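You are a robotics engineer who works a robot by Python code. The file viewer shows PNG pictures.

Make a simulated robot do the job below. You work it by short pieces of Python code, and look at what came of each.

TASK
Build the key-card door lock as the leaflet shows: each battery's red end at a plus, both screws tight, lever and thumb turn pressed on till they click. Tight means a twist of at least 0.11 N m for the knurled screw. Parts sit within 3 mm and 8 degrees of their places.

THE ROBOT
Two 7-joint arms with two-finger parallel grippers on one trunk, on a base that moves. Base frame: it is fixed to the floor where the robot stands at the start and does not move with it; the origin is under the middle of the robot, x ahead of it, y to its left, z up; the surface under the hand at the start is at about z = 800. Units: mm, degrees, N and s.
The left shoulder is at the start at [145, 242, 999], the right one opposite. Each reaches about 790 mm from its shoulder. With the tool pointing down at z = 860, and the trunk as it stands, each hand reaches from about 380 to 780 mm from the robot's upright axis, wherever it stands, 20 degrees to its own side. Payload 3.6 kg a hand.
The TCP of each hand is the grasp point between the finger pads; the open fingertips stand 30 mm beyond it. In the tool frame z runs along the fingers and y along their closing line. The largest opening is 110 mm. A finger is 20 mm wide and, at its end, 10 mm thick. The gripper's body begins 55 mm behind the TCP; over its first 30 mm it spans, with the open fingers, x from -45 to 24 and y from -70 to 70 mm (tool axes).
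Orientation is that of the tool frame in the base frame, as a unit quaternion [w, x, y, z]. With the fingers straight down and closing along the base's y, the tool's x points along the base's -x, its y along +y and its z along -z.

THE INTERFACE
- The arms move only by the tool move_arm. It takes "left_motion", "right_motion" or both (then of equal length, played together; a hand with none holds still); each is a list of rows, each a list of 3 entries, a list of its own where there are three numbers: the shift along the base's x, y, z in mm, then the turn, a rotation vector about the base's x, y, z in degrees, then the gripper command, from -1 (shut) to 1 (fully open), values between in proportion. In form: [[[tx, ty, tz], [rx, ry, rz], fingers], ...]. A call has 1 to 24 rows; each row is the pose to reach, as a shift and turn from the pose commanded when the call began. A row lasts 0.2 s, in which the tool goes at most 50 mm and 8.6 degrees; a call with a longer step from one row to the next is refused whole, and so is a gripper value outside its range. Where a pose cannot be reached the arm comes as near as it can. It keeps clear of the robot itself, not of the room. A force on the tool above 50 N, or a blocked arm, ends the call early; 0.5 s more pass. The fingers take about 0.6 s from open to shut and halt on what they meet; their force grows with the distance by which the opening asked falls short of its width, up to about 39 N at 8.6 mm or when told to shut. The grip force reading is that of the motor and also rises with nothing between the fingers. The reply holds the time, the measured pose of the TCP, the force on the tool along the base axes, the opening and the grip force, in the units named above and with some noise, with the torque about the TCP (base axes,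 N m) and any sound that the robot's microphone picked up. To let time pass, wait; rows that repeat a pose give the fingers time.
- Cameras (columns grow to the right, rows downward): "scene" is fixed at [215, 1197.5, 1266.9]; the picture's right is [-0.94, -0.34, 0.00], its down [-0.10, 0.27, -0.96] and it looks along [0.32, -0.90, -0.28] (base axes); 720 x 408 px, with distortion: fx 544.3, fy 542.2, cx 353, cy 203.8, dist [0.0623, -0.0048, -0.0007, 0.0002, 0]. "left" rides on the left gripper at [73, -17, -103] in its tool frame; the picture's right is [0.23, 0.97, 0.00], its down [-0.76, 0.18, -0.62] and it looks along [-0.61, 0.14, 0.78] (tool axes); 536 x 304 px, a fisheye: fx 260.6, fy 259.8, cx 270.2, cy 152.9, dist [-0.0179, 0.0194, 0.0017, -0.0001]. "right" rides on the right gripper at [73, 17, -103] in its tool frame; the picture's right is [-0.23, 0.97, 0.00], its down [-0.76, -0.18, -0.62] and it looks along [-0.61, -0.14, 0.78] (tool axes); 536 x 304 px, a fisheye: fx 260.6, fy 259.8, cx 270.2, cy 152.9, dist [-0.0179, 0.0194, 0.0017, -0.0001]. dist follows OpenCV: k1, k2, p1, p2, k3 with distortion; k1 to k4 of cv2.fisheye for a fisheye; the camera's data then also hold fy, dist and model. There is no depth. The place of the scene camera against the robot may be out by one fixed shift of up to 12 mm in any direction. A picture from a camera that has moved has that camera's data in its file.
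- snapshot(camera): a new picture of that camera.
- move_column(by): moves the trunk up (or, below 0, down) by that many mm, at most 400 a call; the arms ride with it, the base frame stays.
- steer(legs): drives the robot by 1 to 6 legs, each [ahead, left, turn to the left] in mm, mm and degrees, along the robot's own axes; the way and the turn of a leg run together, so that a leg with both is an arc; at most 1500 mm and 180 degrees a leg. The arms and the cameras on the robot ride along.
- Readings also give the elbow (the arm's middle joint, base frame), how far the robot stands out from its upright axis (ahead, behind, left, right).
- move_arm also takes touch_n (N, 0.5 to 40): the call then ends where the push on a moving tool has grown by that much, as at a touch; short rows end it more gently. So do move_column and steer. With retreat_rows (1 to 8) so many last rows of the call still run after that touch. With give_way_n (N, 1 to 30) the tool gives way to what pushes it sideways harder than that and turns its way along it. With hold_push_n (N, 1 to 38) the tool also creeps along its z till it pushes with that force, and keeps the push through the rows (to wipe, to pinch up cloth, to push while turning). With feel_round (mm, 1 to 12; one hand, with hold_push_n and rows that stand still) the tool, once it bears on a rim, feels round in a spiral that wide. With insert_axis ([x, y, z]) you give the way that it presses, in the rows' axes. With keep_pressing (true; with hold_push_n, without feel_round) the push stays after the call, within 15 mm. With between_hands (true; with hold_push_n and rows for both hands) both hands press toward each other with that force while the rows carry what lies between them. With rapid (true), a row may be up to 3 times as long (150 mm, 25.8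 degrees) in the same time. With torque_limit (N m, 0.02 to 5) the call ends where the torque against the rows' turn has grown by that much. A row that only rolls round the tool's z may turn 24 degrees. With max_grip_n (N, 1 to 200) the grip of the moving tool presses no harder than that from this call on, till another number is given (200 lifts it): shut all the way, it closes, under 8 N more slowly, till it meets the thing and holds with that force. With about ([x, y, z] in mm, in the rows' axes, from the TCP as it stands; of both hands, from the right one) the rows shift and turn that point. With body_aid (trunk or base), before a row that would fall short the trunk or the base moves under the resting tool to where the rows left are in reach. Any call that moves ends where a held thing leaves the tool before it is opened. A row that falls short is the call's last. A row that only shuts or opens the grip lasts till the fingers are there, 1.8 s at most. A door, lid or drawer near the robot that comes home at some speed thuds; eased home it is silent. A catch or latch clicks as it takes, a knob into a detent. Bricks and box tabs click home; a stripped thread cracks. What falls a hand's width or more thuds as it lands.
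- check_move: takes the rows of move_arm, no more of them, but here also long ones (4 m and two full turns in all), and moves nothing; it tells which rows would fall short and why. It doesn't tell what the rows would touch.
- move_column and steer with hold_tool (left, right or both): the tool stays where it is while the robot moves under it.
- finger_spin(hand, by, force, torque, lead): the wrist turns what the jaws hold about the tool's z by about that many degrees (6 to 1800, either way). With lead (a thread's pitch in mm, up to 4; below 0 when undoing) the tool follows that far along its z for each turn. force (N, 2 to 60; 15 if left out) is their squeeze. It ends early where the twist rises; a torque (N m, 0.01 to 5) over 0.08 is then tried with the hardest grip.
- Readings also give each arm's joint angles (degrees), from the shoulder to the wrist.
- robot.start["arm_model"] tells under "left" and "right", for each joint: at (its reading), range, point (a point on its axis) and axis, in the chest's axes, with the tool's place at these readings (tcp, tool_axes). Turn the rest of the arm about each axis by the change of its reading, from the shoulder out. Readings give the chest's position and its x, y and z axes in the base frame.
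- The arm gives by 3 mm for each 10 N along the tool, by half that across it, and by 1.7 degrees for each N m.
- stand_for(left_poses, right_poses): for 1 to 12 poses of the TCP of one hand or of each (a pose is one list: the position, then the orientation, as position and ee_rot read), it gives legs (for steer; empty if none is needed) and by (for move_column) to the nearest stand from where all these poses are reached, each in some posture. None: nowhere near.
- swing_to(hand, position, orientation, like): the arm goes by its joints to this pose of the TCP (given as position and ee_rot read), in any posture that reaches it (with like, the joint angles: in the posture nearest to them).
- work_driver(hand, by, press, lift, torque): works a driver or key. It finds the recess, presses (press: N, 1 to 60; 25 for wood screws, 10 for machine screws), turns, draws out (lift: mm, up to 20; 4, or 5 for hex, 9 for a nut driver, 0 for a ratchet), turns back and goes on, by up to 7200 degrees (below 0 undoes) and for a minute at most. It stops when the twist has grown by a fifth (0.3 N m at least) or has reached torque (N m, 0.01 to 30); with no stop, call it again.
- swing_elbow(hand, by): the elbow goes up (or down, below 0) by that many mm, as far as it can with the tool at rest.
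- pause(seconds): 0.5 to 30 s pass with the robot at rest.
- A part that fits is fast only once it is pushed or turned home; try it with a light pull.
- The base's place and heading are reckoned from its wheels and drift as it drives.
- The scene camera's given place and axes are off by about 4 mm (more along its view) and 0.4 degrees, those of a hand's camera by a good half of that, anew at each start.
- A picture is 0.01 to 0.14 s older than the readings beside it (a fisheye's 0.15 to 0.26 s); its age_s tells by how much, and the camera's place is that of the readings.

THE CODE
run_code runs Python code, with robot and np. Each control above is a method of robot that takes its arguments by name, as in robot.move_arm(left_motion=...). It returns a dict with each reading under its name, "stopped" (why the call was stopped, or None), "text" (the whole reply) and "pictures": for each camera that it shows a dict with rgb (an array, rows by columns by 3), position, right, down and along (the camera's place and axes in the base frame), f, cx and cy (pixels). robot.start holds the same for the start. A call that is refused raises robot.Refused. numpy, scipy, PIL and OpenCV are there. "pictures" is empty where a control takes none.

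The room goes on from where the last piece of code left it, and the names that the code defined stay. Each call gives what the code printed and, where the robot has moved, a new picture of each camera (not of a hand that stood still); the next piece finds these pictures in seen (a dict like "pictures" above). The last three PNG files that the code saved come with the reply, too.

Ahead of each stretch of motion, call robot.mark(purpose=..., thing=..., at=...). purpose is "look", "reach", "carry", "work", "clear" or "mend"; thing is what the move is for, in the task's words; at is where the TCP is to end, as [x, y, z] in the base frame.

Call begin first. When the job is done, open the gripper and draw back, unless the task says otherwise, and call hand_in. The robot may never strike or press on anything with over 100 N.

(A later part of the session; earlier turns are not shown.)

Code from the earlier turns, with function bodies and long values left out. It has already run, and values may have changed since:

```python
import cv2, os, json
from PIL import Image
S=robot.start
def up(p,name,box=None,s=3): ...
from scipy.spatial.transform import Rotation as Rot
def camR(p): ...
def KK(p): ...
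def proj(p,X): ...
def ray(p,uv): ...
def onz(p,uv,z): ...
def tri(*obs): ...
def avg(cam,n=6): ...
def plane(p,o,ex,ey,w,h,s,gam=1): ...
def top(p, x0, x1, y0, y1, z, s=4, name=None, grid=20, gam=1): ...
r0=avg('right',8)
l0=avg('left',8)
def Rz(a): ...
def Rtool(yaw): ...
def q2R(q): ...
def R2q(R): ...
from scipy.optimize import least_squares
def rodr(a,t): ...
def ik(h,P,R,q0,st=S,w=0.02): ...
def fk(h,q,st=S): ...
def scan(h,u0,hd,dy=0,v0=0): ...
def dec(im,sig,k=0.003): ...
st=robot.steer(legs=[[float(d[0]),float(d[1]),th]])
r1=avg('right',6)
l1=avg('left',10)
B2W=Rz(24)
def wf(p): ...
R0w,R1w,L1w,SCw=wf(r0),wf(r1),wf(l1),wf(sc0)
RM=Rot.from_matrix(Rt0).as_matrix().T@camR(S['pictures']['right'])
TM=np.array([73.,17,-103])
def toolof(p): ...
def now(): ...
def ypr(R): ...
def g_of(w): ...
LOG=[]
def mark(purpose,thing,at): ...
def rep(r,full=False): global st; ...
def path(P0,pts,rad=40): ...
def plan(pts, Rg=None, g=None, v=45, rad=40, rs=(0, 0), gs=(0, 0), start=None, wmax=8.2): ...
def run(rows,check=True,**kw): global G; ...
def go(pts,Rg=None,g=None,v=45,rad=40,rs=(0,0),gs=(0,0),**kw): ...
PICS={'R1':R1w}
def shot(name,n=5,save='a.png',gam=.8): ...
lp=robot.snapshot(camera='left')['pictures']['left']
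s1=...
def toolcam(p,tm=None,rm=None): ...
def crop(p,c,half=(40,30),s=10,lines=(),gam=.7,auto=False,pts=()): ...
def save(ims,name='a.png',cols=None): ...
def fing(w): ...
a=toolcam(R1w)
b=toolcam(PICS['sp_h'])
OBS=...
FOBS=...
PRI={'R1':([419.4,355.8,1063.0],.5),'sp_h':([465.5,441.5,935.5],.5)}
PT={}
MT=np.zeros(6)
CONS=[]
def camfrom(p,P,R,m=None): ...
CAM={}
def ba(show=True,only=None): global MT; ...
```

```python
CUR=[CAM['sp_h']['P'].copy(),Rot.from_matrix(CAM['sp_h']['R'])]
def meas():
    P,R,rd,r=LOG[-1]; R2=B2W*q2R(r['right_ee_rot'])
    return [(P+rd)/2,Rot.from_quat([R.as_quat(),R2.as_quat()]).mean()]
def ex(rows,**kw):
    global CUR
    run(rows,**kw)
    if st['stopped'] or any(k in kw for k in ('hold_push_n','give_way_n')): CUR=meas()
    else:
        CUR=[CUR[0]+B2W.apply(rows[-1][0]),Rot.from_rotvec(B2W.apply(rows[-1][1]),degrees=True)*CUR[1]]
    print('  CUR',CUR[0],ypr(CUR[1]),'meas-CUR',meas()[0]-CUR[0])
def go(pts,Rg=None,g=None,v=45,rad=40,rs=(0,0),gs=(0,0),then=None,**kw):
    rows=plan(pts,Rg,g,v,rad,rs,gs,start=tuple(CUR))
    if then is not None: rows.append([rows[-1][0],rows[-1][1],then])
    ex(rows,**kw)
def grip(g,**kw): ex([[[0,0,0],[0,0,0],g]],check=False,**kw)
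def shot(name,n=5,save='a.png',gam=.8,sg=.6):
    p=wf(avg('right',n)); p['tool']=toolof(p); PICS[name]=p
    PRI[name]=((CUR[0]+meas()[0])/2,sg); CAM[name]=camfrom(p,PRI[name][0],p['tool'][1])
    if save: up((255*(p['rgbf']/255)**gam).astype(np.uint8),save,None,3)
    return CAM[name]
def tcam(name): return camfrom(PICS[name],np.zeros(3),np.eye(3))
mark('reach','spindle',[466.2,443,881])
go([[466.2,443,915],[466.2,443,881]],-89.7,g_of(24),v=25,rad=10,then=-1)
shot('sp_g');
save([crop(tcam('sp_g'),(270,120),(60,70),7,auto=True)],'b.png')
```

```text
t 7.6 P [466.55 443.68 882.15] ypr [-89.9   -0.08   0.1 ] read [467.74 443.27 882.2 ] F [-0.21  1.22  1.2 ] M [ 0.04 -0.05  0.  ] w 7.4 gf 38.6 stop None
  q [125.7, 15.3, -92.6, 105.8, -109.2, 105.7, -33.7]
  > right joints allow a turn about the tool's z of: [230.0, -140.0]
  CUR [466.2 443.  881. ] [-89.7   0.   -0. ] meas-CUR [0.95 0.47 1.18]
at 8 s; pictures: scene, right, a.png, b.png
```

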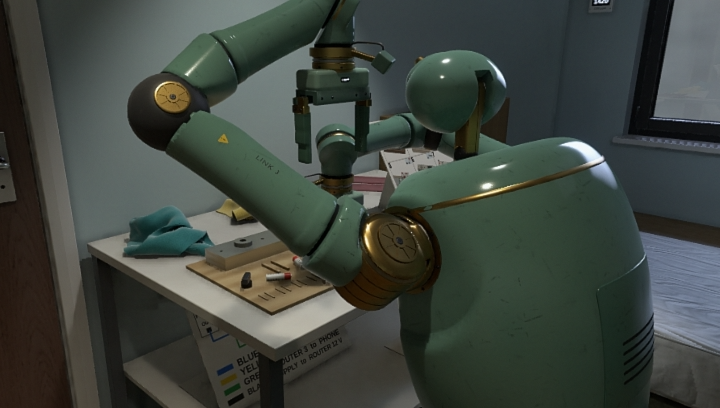

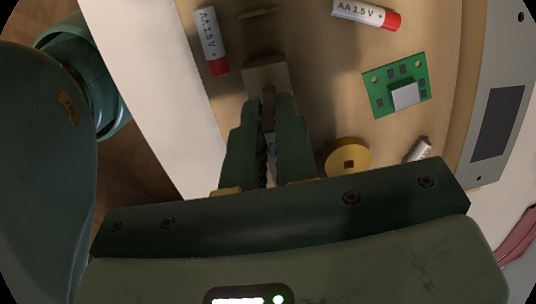

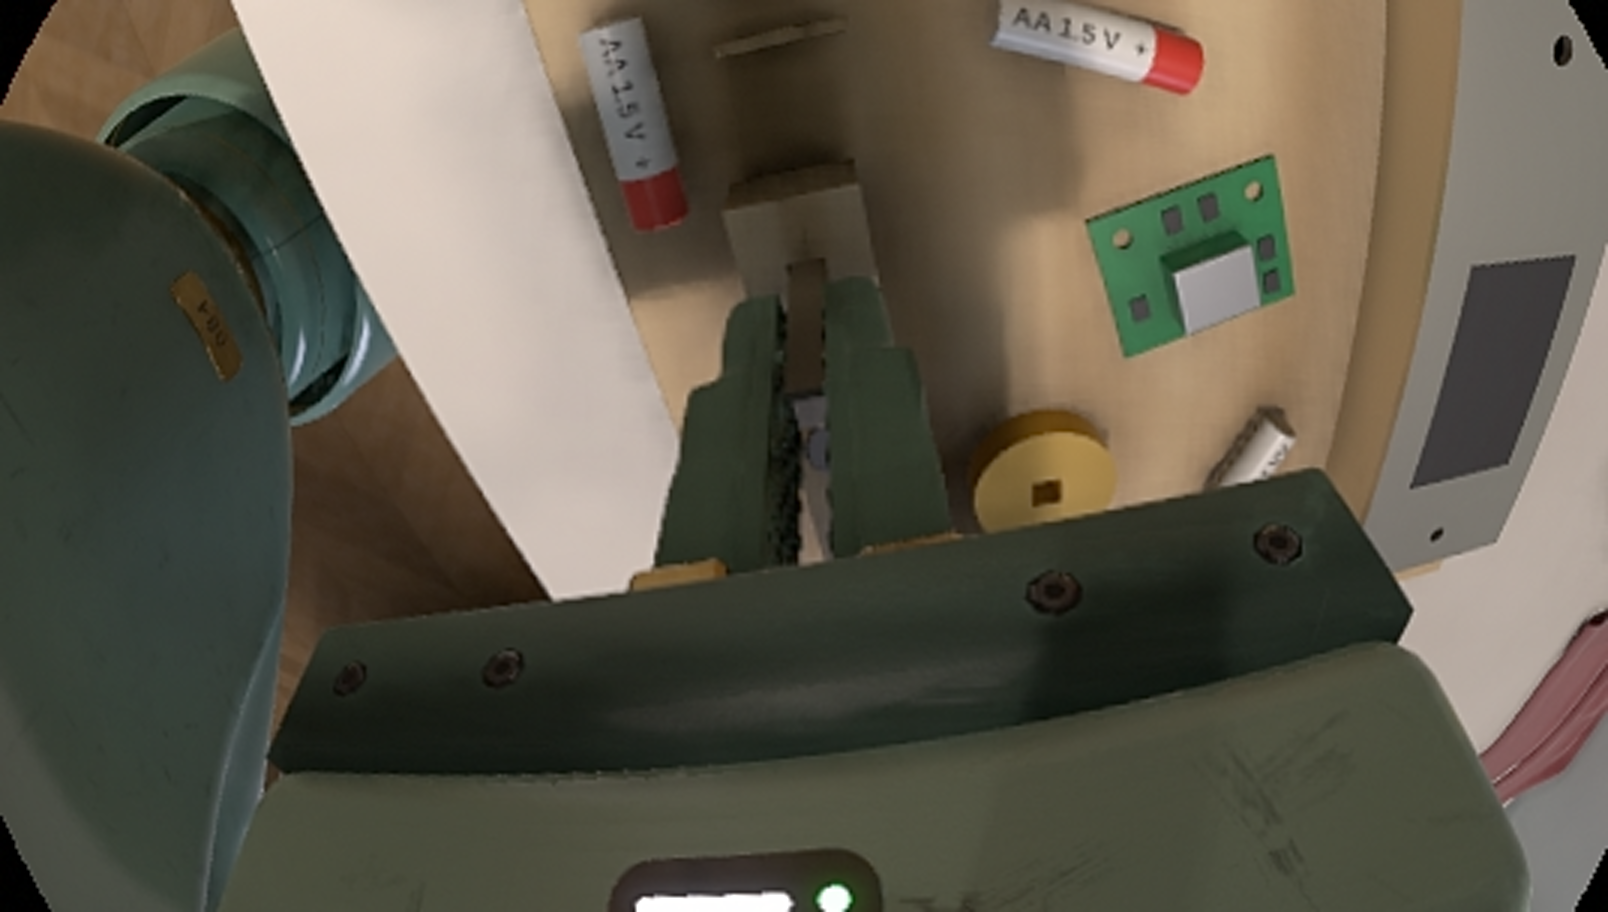

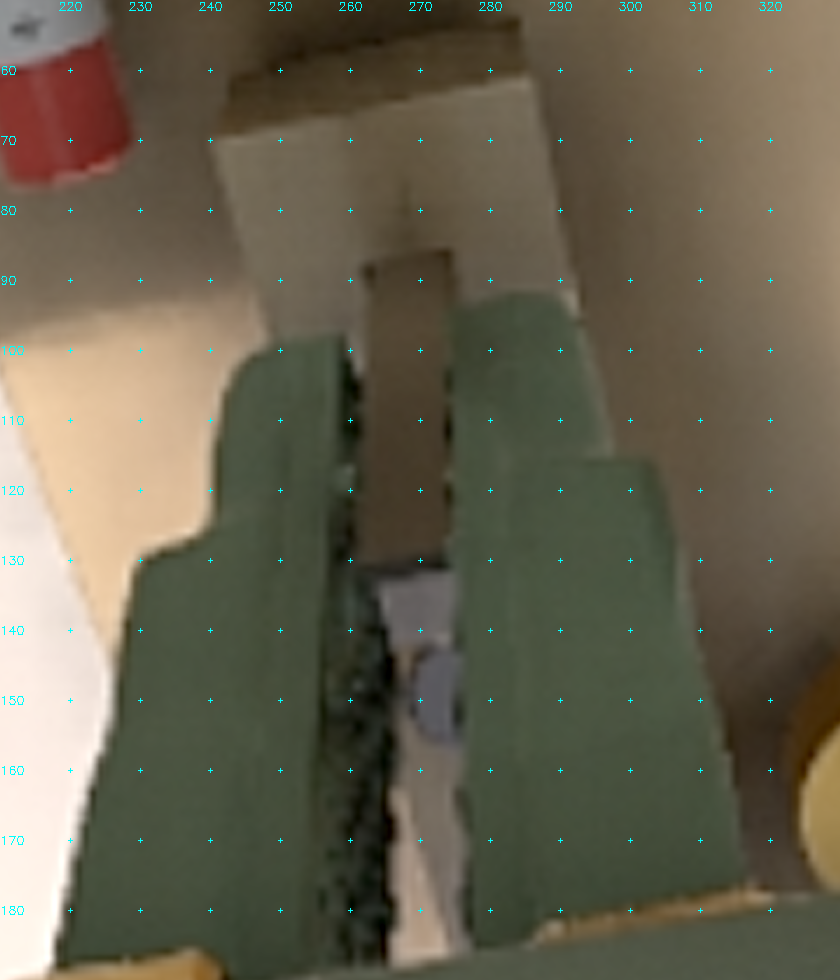

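```python
def px3(x,y): return (x/3-.33,y/3-.33)
OBS['sp_g']={k:px3(*v) for k,v in dict(pcb_hn=(1122,238),pcb_hf=(1253,190),pcb_c1=(1085,221),pcb_c2=(1126,359),pcb_c3=(1296,294),pcb_c4=(1273,155),cvB=(1436,535),cvT=(1563,50),rd1=(1410,488),rd2=(1472,268),hub=(1046,492)).items()}
OBS['sp_g']['sp_top']=(270,136.6); OBS['R1']['hub']=px3(863,294)
ba()
mark('carry','spindle',[438,118,900])
go([[466.2,443,968],[438.3,118,968],[438.3,118,935]],-90,rad=[45,30])
shot('hole_h');
save([crop(tcam('hole_h'),(270,90),(60,70),7,auto=True)],'b.png')
```

```text
mount [-1.34 -0.29 -0.   -0.07  0.06 -0.05] [-0.24  0.  ]
R1 [ 419.15  355.7  1062.8 ] [ 0.03  0.08 -0.06] d [-0.25 -0.1  -0.2  -0.    0.04 -0.01] rms 0.19 []
sp_h [465.63 441.45 935.26] [-89.89  -0.06  -0.18] d [ 0.13 -0.05 -0.24 -0.01  0.04 -0.01] rms 0.26 [('cvT', array([-0.1, -0.9]))]
sp_g [466.84 443.46 882.31] [-89.88  -0.13   0.09] d [ 0.17  0.22  0.72 -0.   -0.05  0.03] rms 0.18 []
sp_top [466.51 442.85 878.36]; pcb_hn [545.72 429.91 806.07]; pcb_hf [584.26 439.11 806.63]; pcb_c1 [536.08 435.95 805.54]; pcb_c2 [545.63 393.56 807.51]; pcb_c3 [600.04 406.14 807.83]; pcb_c4 [590.29 448.65 806.8 ]; scr1 [466.18 402.85 836.82]; scr2 [465.61 363.5  835.99]; cvB [664.5  316.41 835.06]; cvT [666.35 483.5  835.86]; rd1 [640.77 346.01 836.28]; rd2 [641.48 424.72 837.04]; hub [518.21 358.61 817.66]
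t 10.4 P [436.83 117.05 934.37] ypr [-89.85  -0.08   0.01] read [437.56 117.2  933.1 ] F [0.01 0.22 0.  ] M [-0.02  0.04  0.  ] w 7.4 gf 39.3 stop None
  q [145.6, 73.7, -103.9, 123.8, -115.3, 125.8, -83.7]
  > right joints allow a turn about the tool's z of: [260.0, -90.0]
  CUR [438.3 118.  935. ] [-90.   0.  -0.] meas-CUR [-1.11 -0.87 -1.27]
at 10 s; pictures: scene, right, a.png, b.png
```

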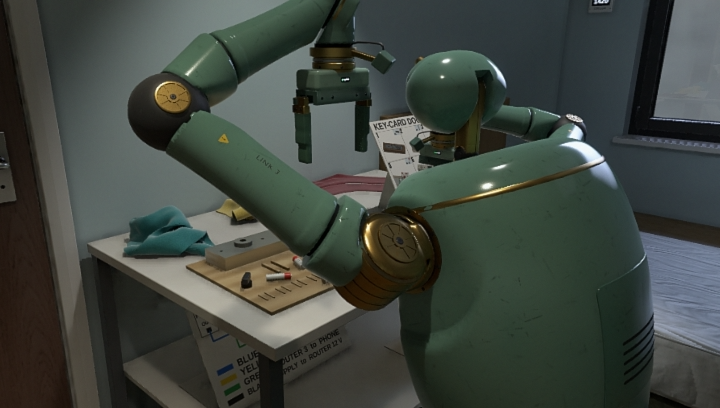

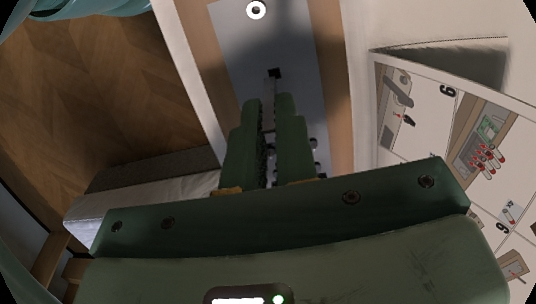

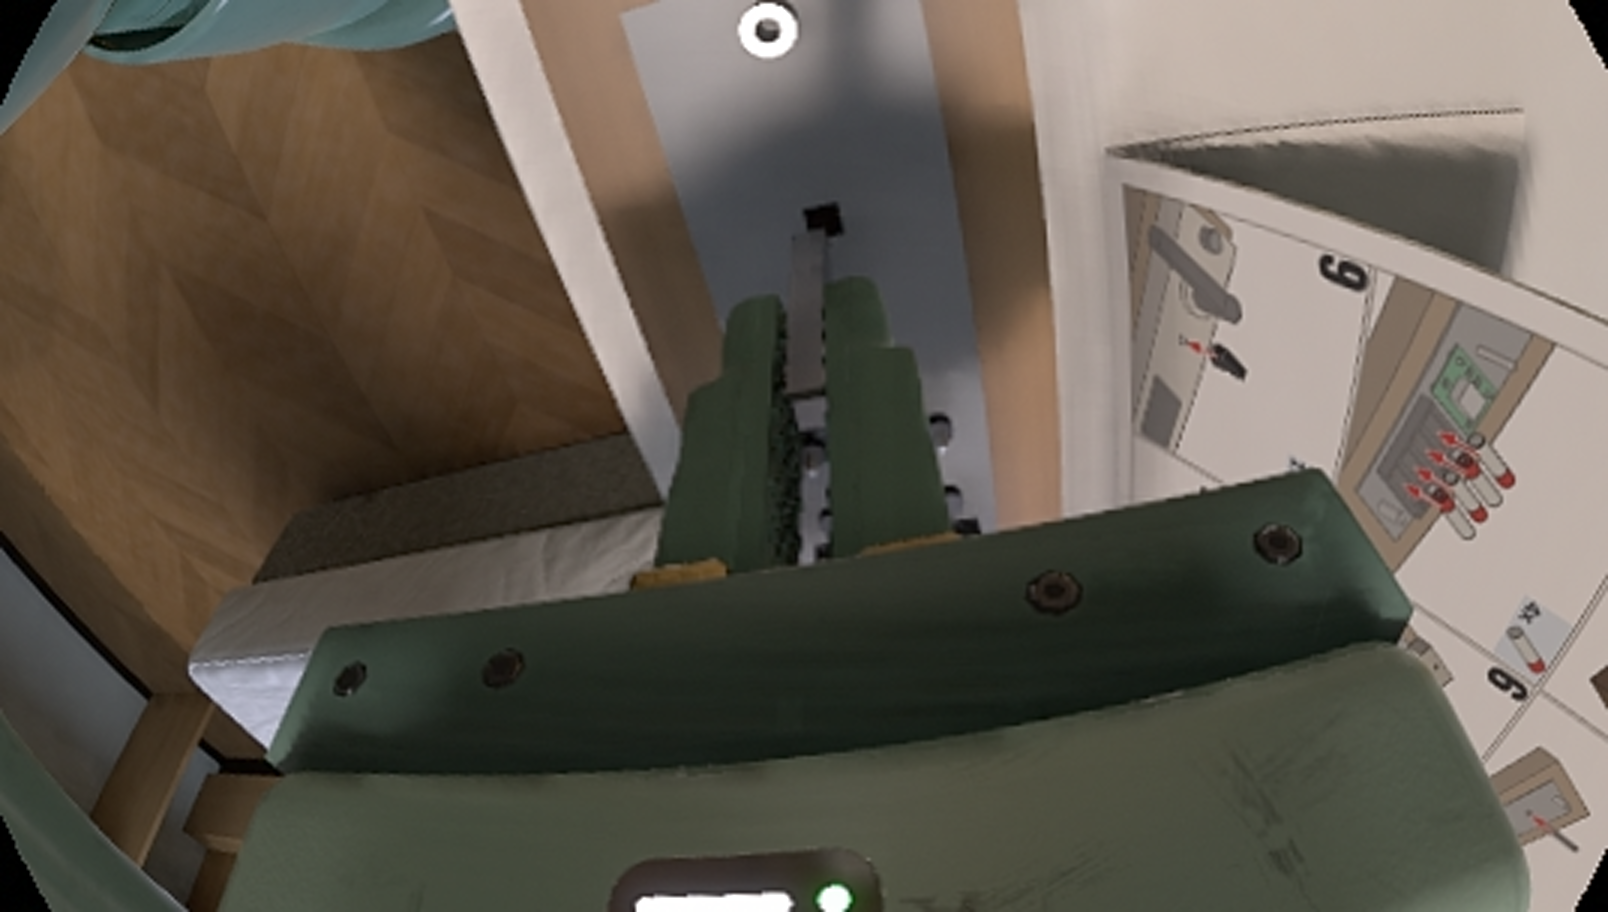

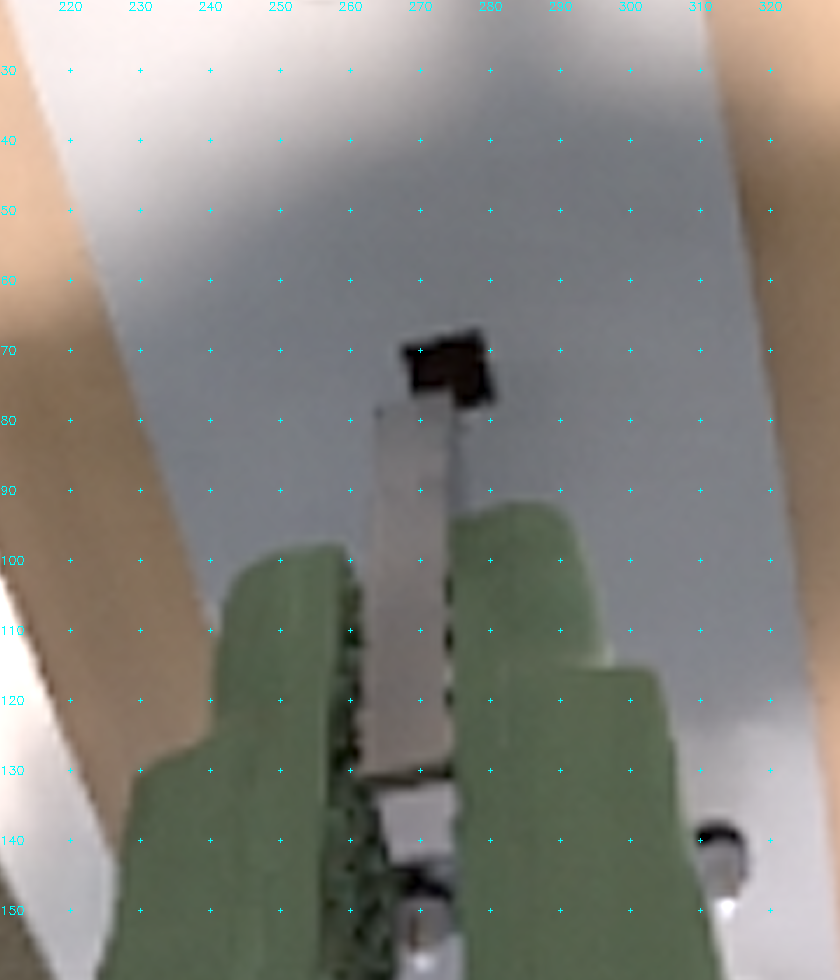

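```python
PICS['R0']=R0w; R0w['tool']=toolof(R0w)
save([crop(R1w,(100,100),(80,55),10)],'a.png')
save([crop(R0w,(190,35),(80,35),10),crop(R0w,(300,55),(80,40),10)],'b.png',1)
save([crop(PICS['hole_h'],(260,45),(60,45),12)],'c.png')
```

```text
at 10 s; pictures: a.png, b.png, c.png
```

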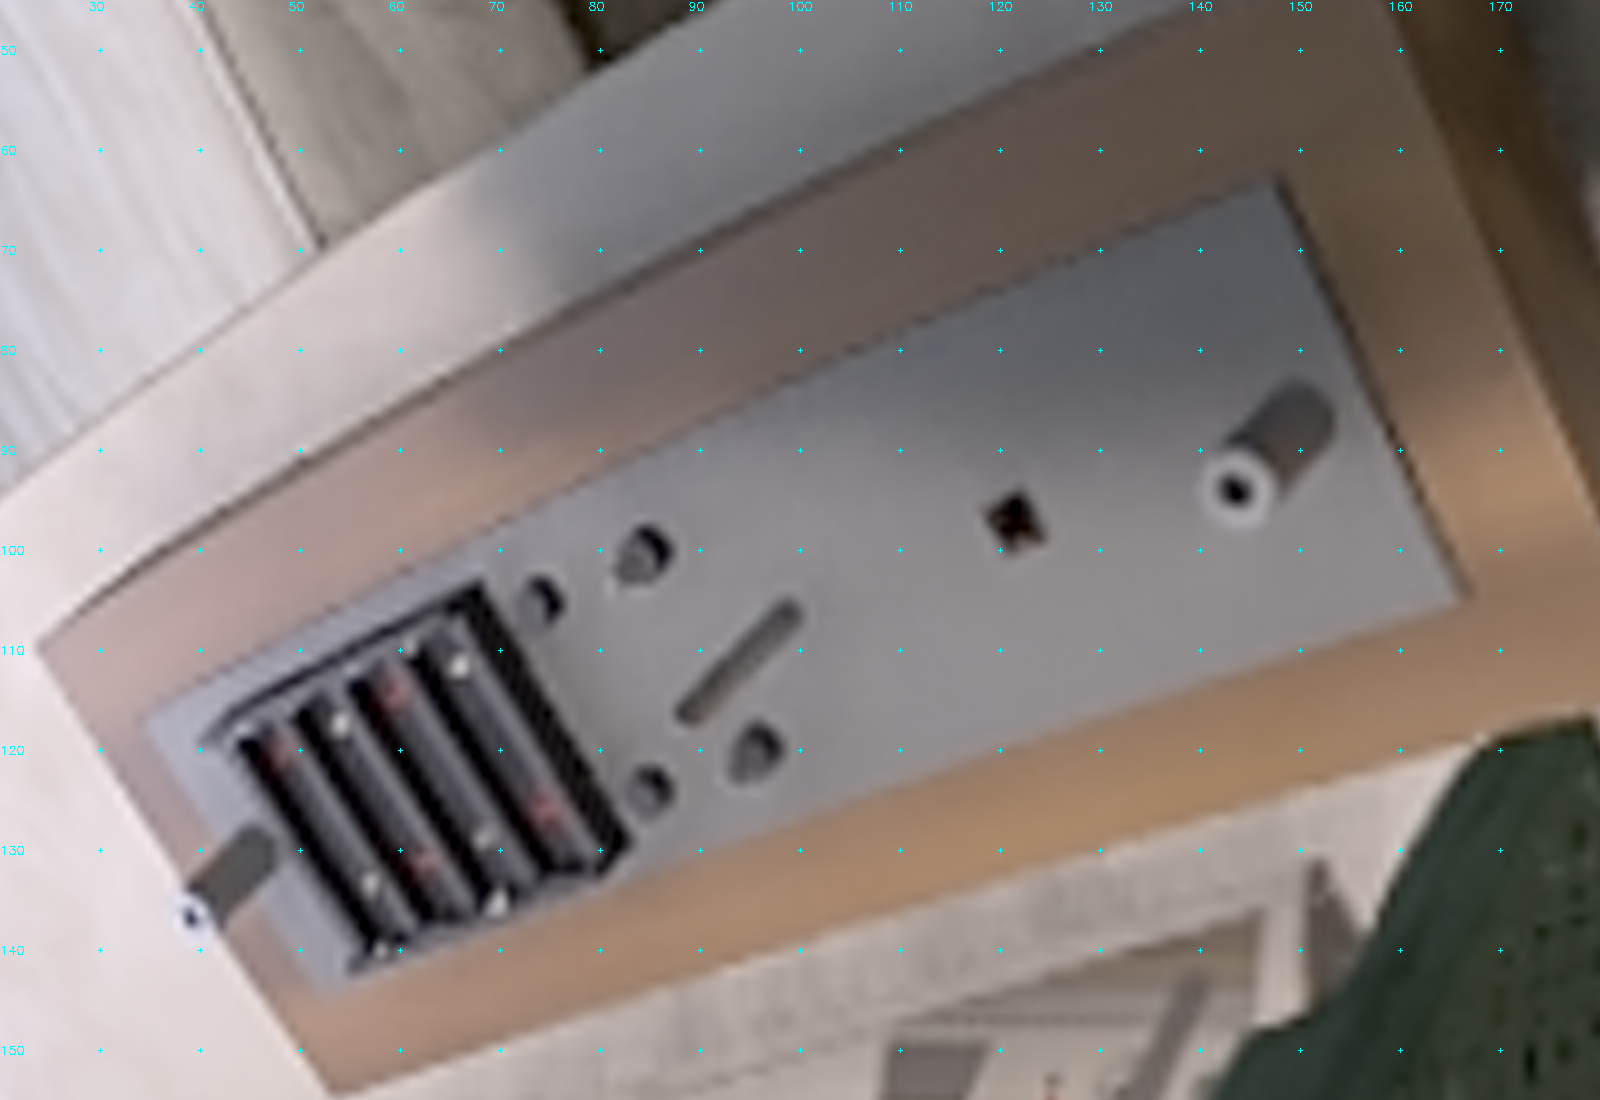

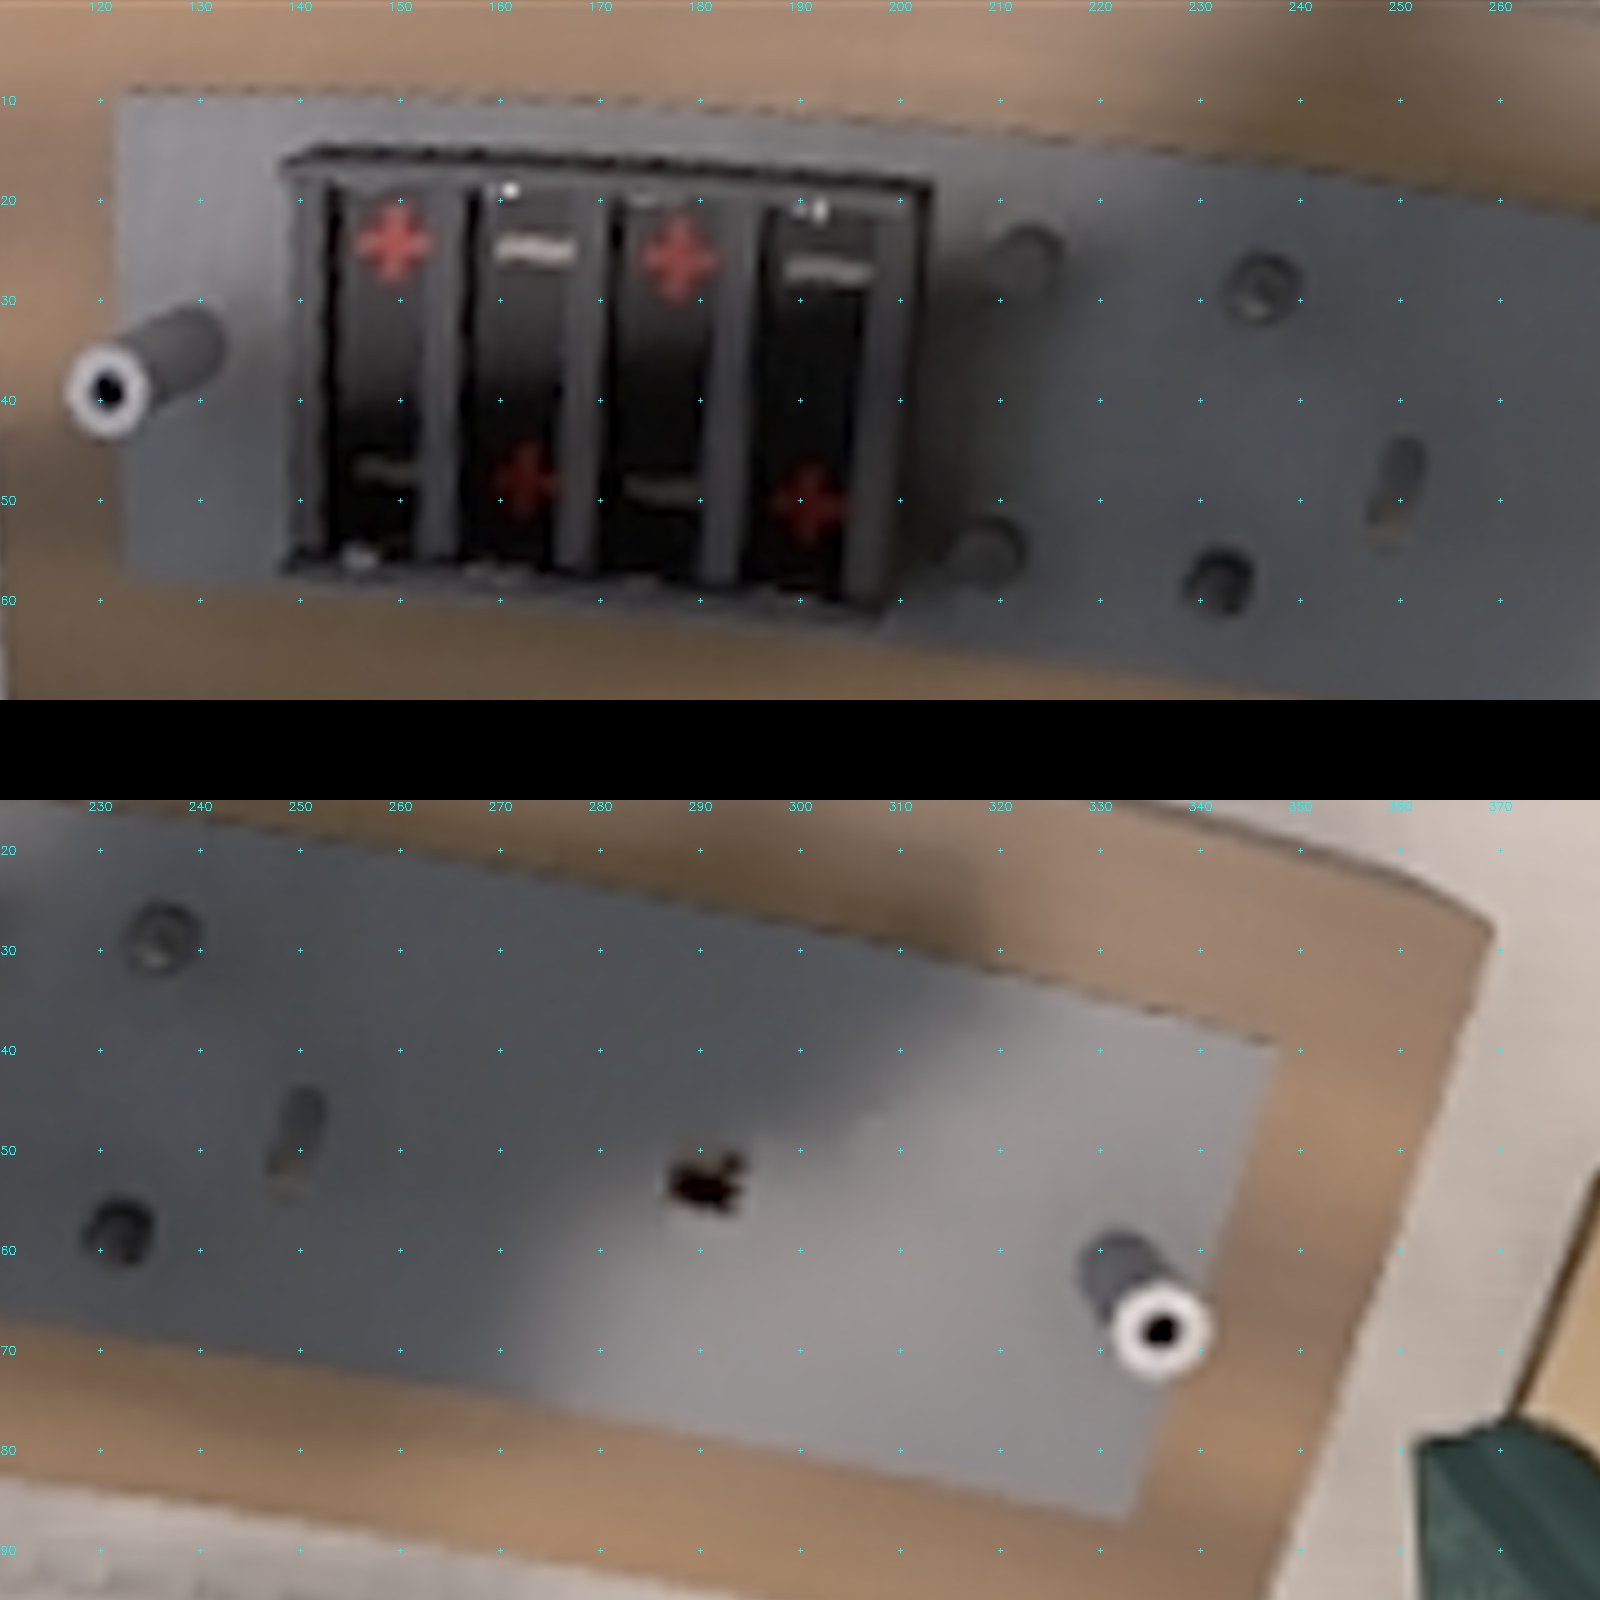

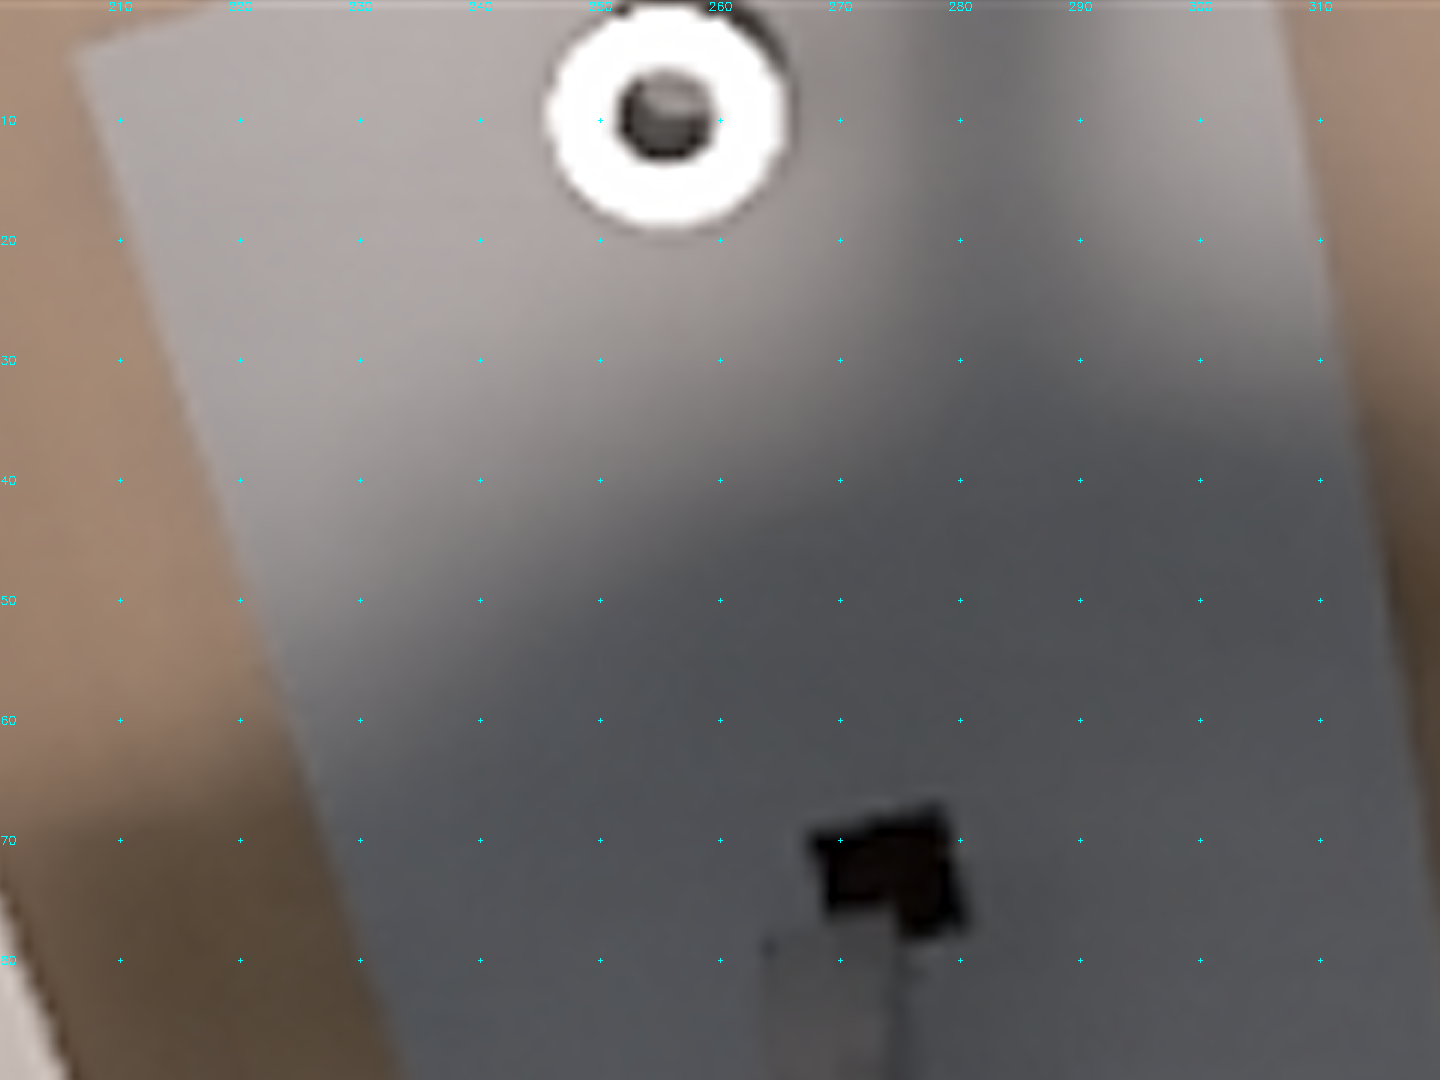

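```python
OBS['R1'].update(postA=(143.5,93.9),postB=(39.1,136.5),hole=(121.4,97.2),plNA=(147.0,62.2),plFA=(166.2,104.8),plNB=(33.4,117),plFB=(53.3,144.8),p1=(74.3,125.9),m1=(65.8,111.5),p2=(59.5,114.2),m2=(68.3,128.8),p3=(62.5,131.2),m3=(54.0,117.2),p4=(48.3,120),m4=(57,133.5),shaft=(88.3,116.8),pinF=(93.2,122.3),pinN=(82,103.0))
OBS['R0']=dict(postA=(336,68.1),postB=(120.8,39),hole=(290.5,53),plNA=(348.1,39.7),plFA=(333,87.4),plNB=(121.5,9.2),plFB=(122.5,57.6),p1=(190.7,50.4),m1=(192.7,27),p2=(162.4,48.2),m2=(176.5,49.2),p3=(162.4,48.2),m3=(163.5,24.9),p4=(149.2,24.3),m4=(149,46.8),shaft=(248.6,53.8),pinN=(235.6,30.6))
OBS['R0']['p2']=(177.8,25.9)
OBS['hole_h']=dict(postA=(255.5,9.6),hole=(274.0,73.3),plNA=(205.8,4.6),pinF=(313.8,149.5))
PRI['R0']=(R0w['tool'][0]+[-2,2,-.3],3)
CONS=[lambda D:(np.array([D[k][2] for k in ['plNA','plFA','plNB','plFB']])-D['hole'][2])/.1, lambda D:(D['postA'][2]-D['postB'][2])/.1,
      lambda D:(np.array([D[k][2] for k in ['pcb_hf','pcb_c1','pcb_c2','pcb_c3','pcb_c4']])-D['pcb_hn'][2])/.15,
      lambda D:(np.array([D[k][2] for k in ['m1','p2','m2','p3','m3','p4','m4']])-D['p1'][2])/.1,
      lambda D:np.array([D[k][0]-np.interp(D[k][1],[D['postB'][1],D['postA'][1]],[D['postB'][0],D['postA'][0]]) for k in ['hole','shaft']])/.05]
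ba()
def onplane(p,uv,ax,val):
    r=ray(p,uv); t=(val-p['position'][ax])/r[:,ax]; return np.squeeze(p['position']+r*t[:,None])
print('spindle top in tool',CAM['sp_g']['R'].T@(PT['sp_top']-CAM['sp_g']['P']))
tc=tcam('hole_h')
print(onplane(tc,[(263.2,78),(274.6,75),(261.3,131),(261.6,88),(274.8,85.2)],0,3.5))
print(onz(CAM['hole_h'],[(267,69.2),(278.7,66.7),(281,77.4)],PT['hole'][2]))
```

```text
mount [-1.33 -0.35 -0.24 -0.06  0.1  -0.09] [-0.23 -0.05]
R1 [ 419.31  355.57 1062.98] [ 0.02  0.08 -0.05] d [-0.09 -0.23 -0.02  0.01  0.03 -0.02] rms 0.26 [('plNB', array([ 0.9, -0.6])), ('plFB', array([-0.8, -0.1]))]
sp_h [465.63 441.31 935.24] [-89.89  -0.05  -0.18] d [ 0.13 -0.19 -0.26 -0.02  0.04 -0.01] rms 0.27 [('cvT', array([-0.1, -0.8]))]
sp_g [466.86 443.29 882.17] [-89.88  -0.13   0.09] d [ 0.19  0.05  0.59 -0.   -0.05  0.03] rms 0.2 []
R0 [ 424.89   88.07 1062.7 ] [23.92  0.06 -0.31] d [-0.49 -0.78 -0.07 -0.28  0.04 -0.1 ] rms 0.16 []
hole_h [437.41 117.9  934.37] [-89.82  -0.08   0.02] d [-0.34  0.33  0.    0.02  0.    0.03] rms 0.12 []
sp_top [466.5  442.78 878.45]; pcb_hn [545.49 430.14 806.77]; pcb_hf [584.19 439.16 806.76]; pcb_c1 [535.73 436.33 806.74]; pcb_c2 [545.87 393.2  806.79]; pcb_c3 [600.63 405.72 806.8 ]; pcb_c4 [590.31 448.66 806.77]; scr1 [466.16 402.77 836.85]; scr2 [465.61 363.41 836.03]; cvB [664.58 316.43 835.01]; cvT [666.38 483.54 835.86]; rd1 [640.85 346.02 836.24]; rd2 [641.52 424.74 837.02]; hub [518.25 358.55 817.61]; postA [440.22 172.33 864.87]; postB [ 440.68 -102.99  865.31]; hole [440.31 116.25 840.82]; plNA [404.24 184.01 840.82]; plFA [475.17 184.5  840.81]; plNB [ 405.11 -115.43  840.86]; plFB [ 476.73 -116.2   840.8 ]; p1 [455.01 -10.48 847.43]; m1 [423.62 -10.37 847.43]; p2 [423.55 -30.11 847.43]; m2 [455.44 -29.99 847.44]; p3 [455.65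 -49.92 847.43]; m3 [423.71 -49.66 847.43]; p4 [423.79 -69.98 847.44]; m4 [455.25 -69.62 847.43]; shaft [440.4   65.02 875.44]; pinF [461.16  36.66 845.59]; pinN [420.82  44.02 852.18]
spindle top in tool [-0.52 -0.37  3.72]
[[ 3.5  -4.38 74.86]
 [ 3.5   4.13 76.03]
 [ 3.5  -3.66  4.06]
 [ 3.5  -5.04 56.99]
 [ 3.5   3.98 57.03]]
[[435.68 121.03 840.82]
 [445.15 121.08 840.82]
 [445.01 111.61 840.82]]
at 10 s; pictures: none, as the robot has not moved
```

```python
del OBS['hole_h']['pinF']; PT.pop('pinF')
def sync(n):
    global CUR; CUR=[CAM[n]['P'].copy(),Rot.from_matrix(CAM[n]['R'])]
sync('hole_h')
mark('carry','spindle',[440.5,116.8,898])
go([[440.5,116.8,926],[440.5,116.8,880]],-90,v=5,rad=3,rs=(0,44),touch_n=4)
shot('sp_in');
```

```text
t 12.3 P [441.19 117.4  914.08] ypr [-90.41   0.14  -0.03] read [441.84 117.91 913.5 ] F [-0.89 -0.94  0.6 ] M [0.   0.09 0.  ] w 7.4 gf 38.8 stop stopped in row 7 (right hand): the force on the tool changed by as much as was asked; the commanded pose now lies on the row's line, as far along as the tool got
  q [142.2, 74.0, -104.2, 124.3, -115.8, 122.3, -81.4]
  > right joints allow a turn about the tool's z of: [260.0, -90.0]
  > stopped in row 7 (right hand): the force on the tool changed by as much as was asked; the commanded pose now lies on the row's line, as far along as the tool got
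  CUR [441.52 117.65 913.79] [-90.4    0.09   0.06] meas-CUR [0. 0. 0.]
at 12 s; pictures: scene, right, a.png
```

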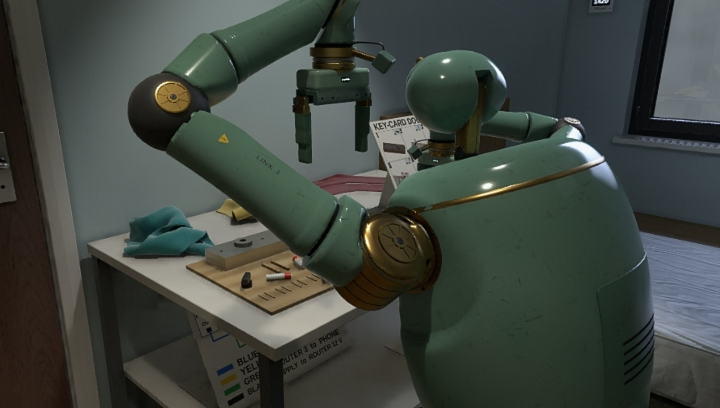

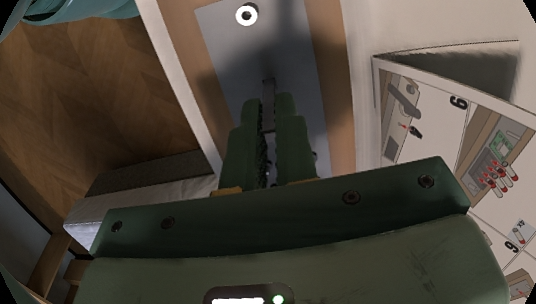

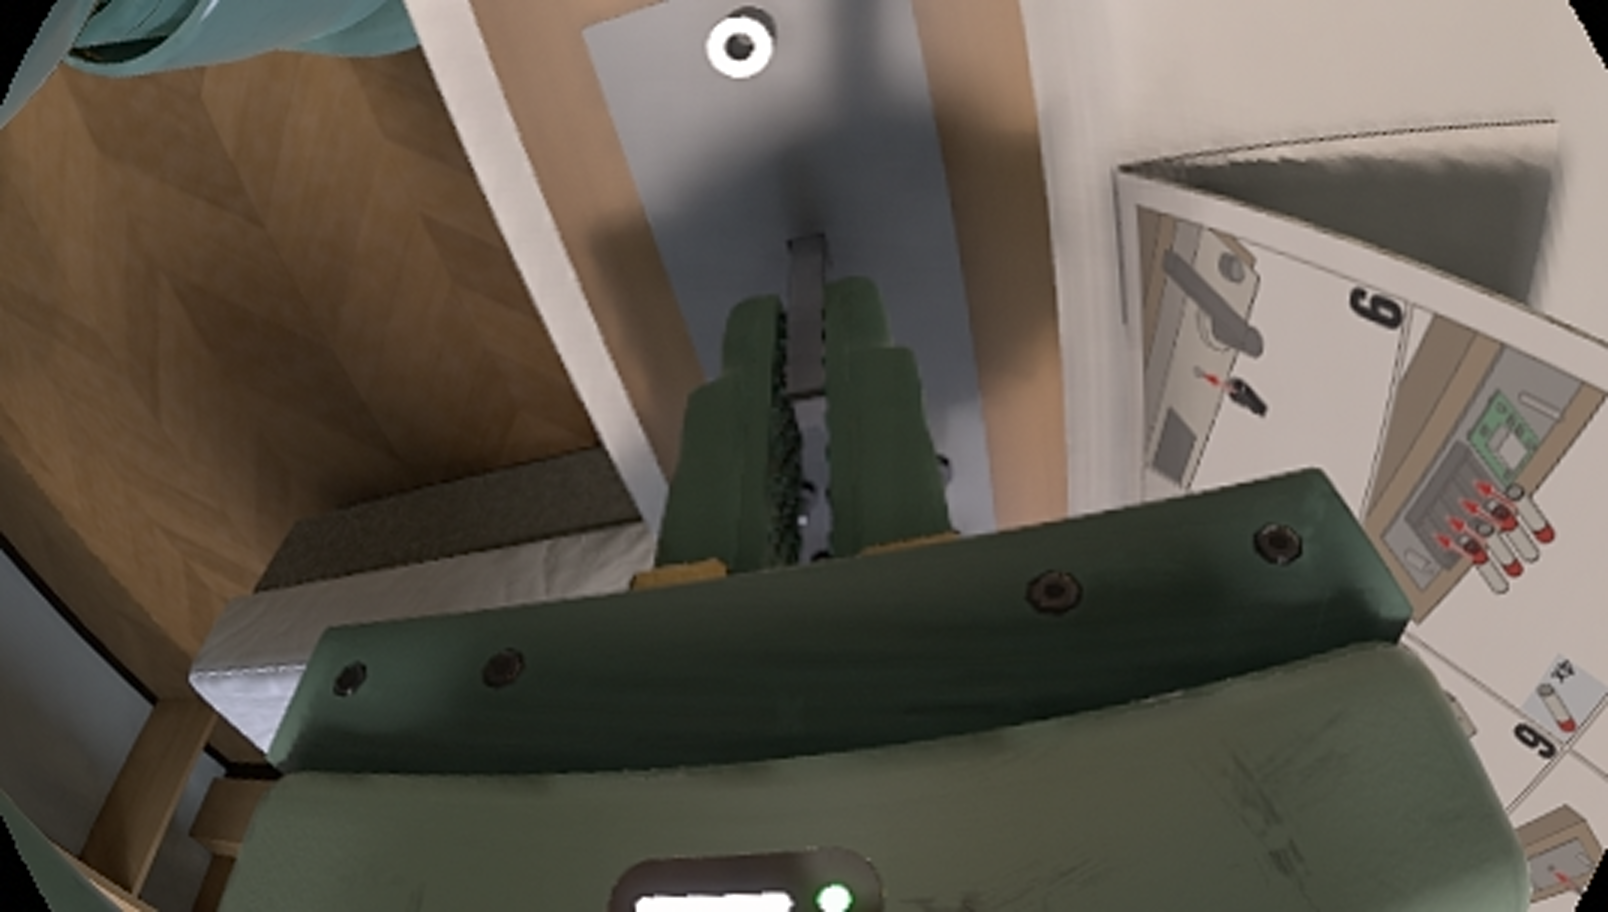

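```python
OBS['sp_in']=dict(postA=px3(740,46.5),plNA=px3(582,31))
ba(only='sp_in')
def sq(c,h,z=None,yaw=0,h2=None):
    h2=h if h2 is None else h2
    return np.array([c[0],c[1],c[2] if z is None else z])+Rz(yaw).apply([(h,h2,0),(h,-h2,0),(-h,-h2,0),(-h,h2,0),(h,h2,0)])
def circ(c,r,z=None):
    t=np.linspace(0,2*np.pi,25); return np.c_[c[0]+r*np.cos(t),c[1]+r*np.sin(t),0*t+(c[2] if z is None else z)]
save([crop(CAM['sp_in'],(270,105),(20,40),14,auto=True),crop(CAM['sp_in'],(270,105),(20,40),14,auto=True,lines=[sq(PT['hole'],4.7)]),crop(CAM['hole_h'],(270,105),(20,40),14,auto=True)],'b.png')
```

```text
mount [-1.37 -0.4  -0.04 -0.1   0.08 -0.07] [-0.24  0.  ]
R1 [ 419.24  355.71 1062.8 ] [ 0.02  0.07 -0.04] d [-0.16 -0.09 -0.2   0.02  0.03 -0.03] rms 0.21 [('plFB', array([-1. , -0.1]))]
sp_h [465.59 441.45 935.22] [-89.89  -0.05  -0.18] d [ 0.09 -0.05 -0.28 -0.01  0.04 -0.  ] rms 0.27 [('cvT', array([-0.1, -0.9]))]
sp_g [466.85 443.43 882.27] [-89.87  -0.12   0.1 ] d [ 0.17  0.19  0.68  0.   -0.05  0.04] rms 0.2 []
R0 [ 424.05   86.41 1063.61] [24.02 -0.   -0.33] d [-1.34 -2.43  0.83 -0.3  -0.02  0.  ] rms 0.11 []
hole_h [437.69 117.66 934.34] [-89.85  -0.09   0.01] d [-0.06  0.09 -0.03  0.   -0.01  0.01] rms 0.11 []
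sp_in [441.55 117.66 913.86] [-90.41   0.14  -0.03] d [ 0.03  0.    0.07  0.    0.   -0.  ] rms 0.06 []
postA [440.43 171.76 862.31]; plNA [404.22 183.5  838.41]
at 12 s; pictures: b.png
```

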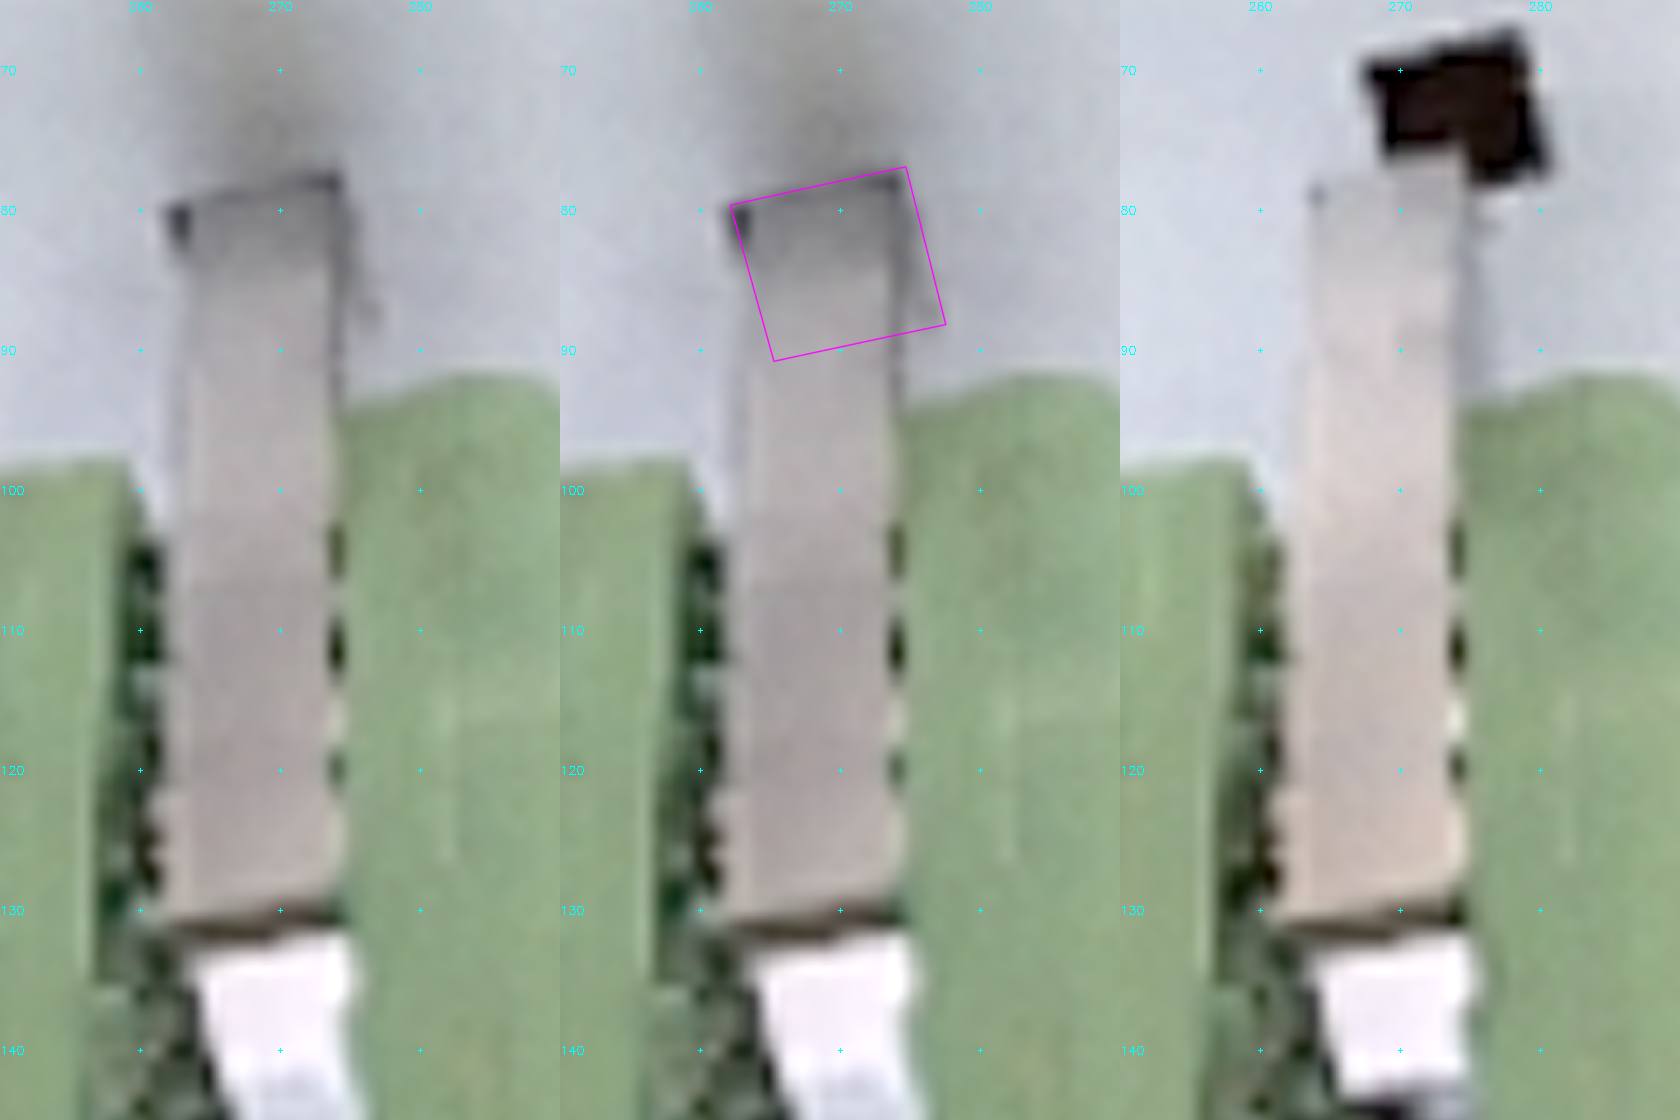

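```python
sync('sp_in'); print(PT['hole'])
go([[440.8,116.7,912.5],[440.8,116.7,880]],-90.1,v=5,rad=1,rs=(0,30),touch_n=6)
```

```text
[440.63 115.12 838.41]
t 13.4 P [441.53 116.84 913.35] ypr [-90.37   0.26   0.02] read [441.99 117.32 912.7 ] F [-2.19  0.01 -0.8 ] M [0.01 0.1  0.  ] w 7.4 gf 38.8 stop stopped in row 3 (right hand): the force on the tool changed by as much as was asked; the commanded pose now lies on the row's line, as far along as the tool got
  q [142.0, 74.0, -104.1, 124.2, -115.8, 122.3, -81.5]
  > right joints allow a turn about the tool's z of: [260.0, -90.0]
  > stopped in row 3 (right hand): the force on the tool changed by as much as was asked; the commanded pose now lies on the row's line, as far along as the tool got
  CUR [441.76 117.08 913.02] [-90.31   0.27   0.11] meas-CUR [0. 0. 0.]
at 13 s; pictures: scene
```

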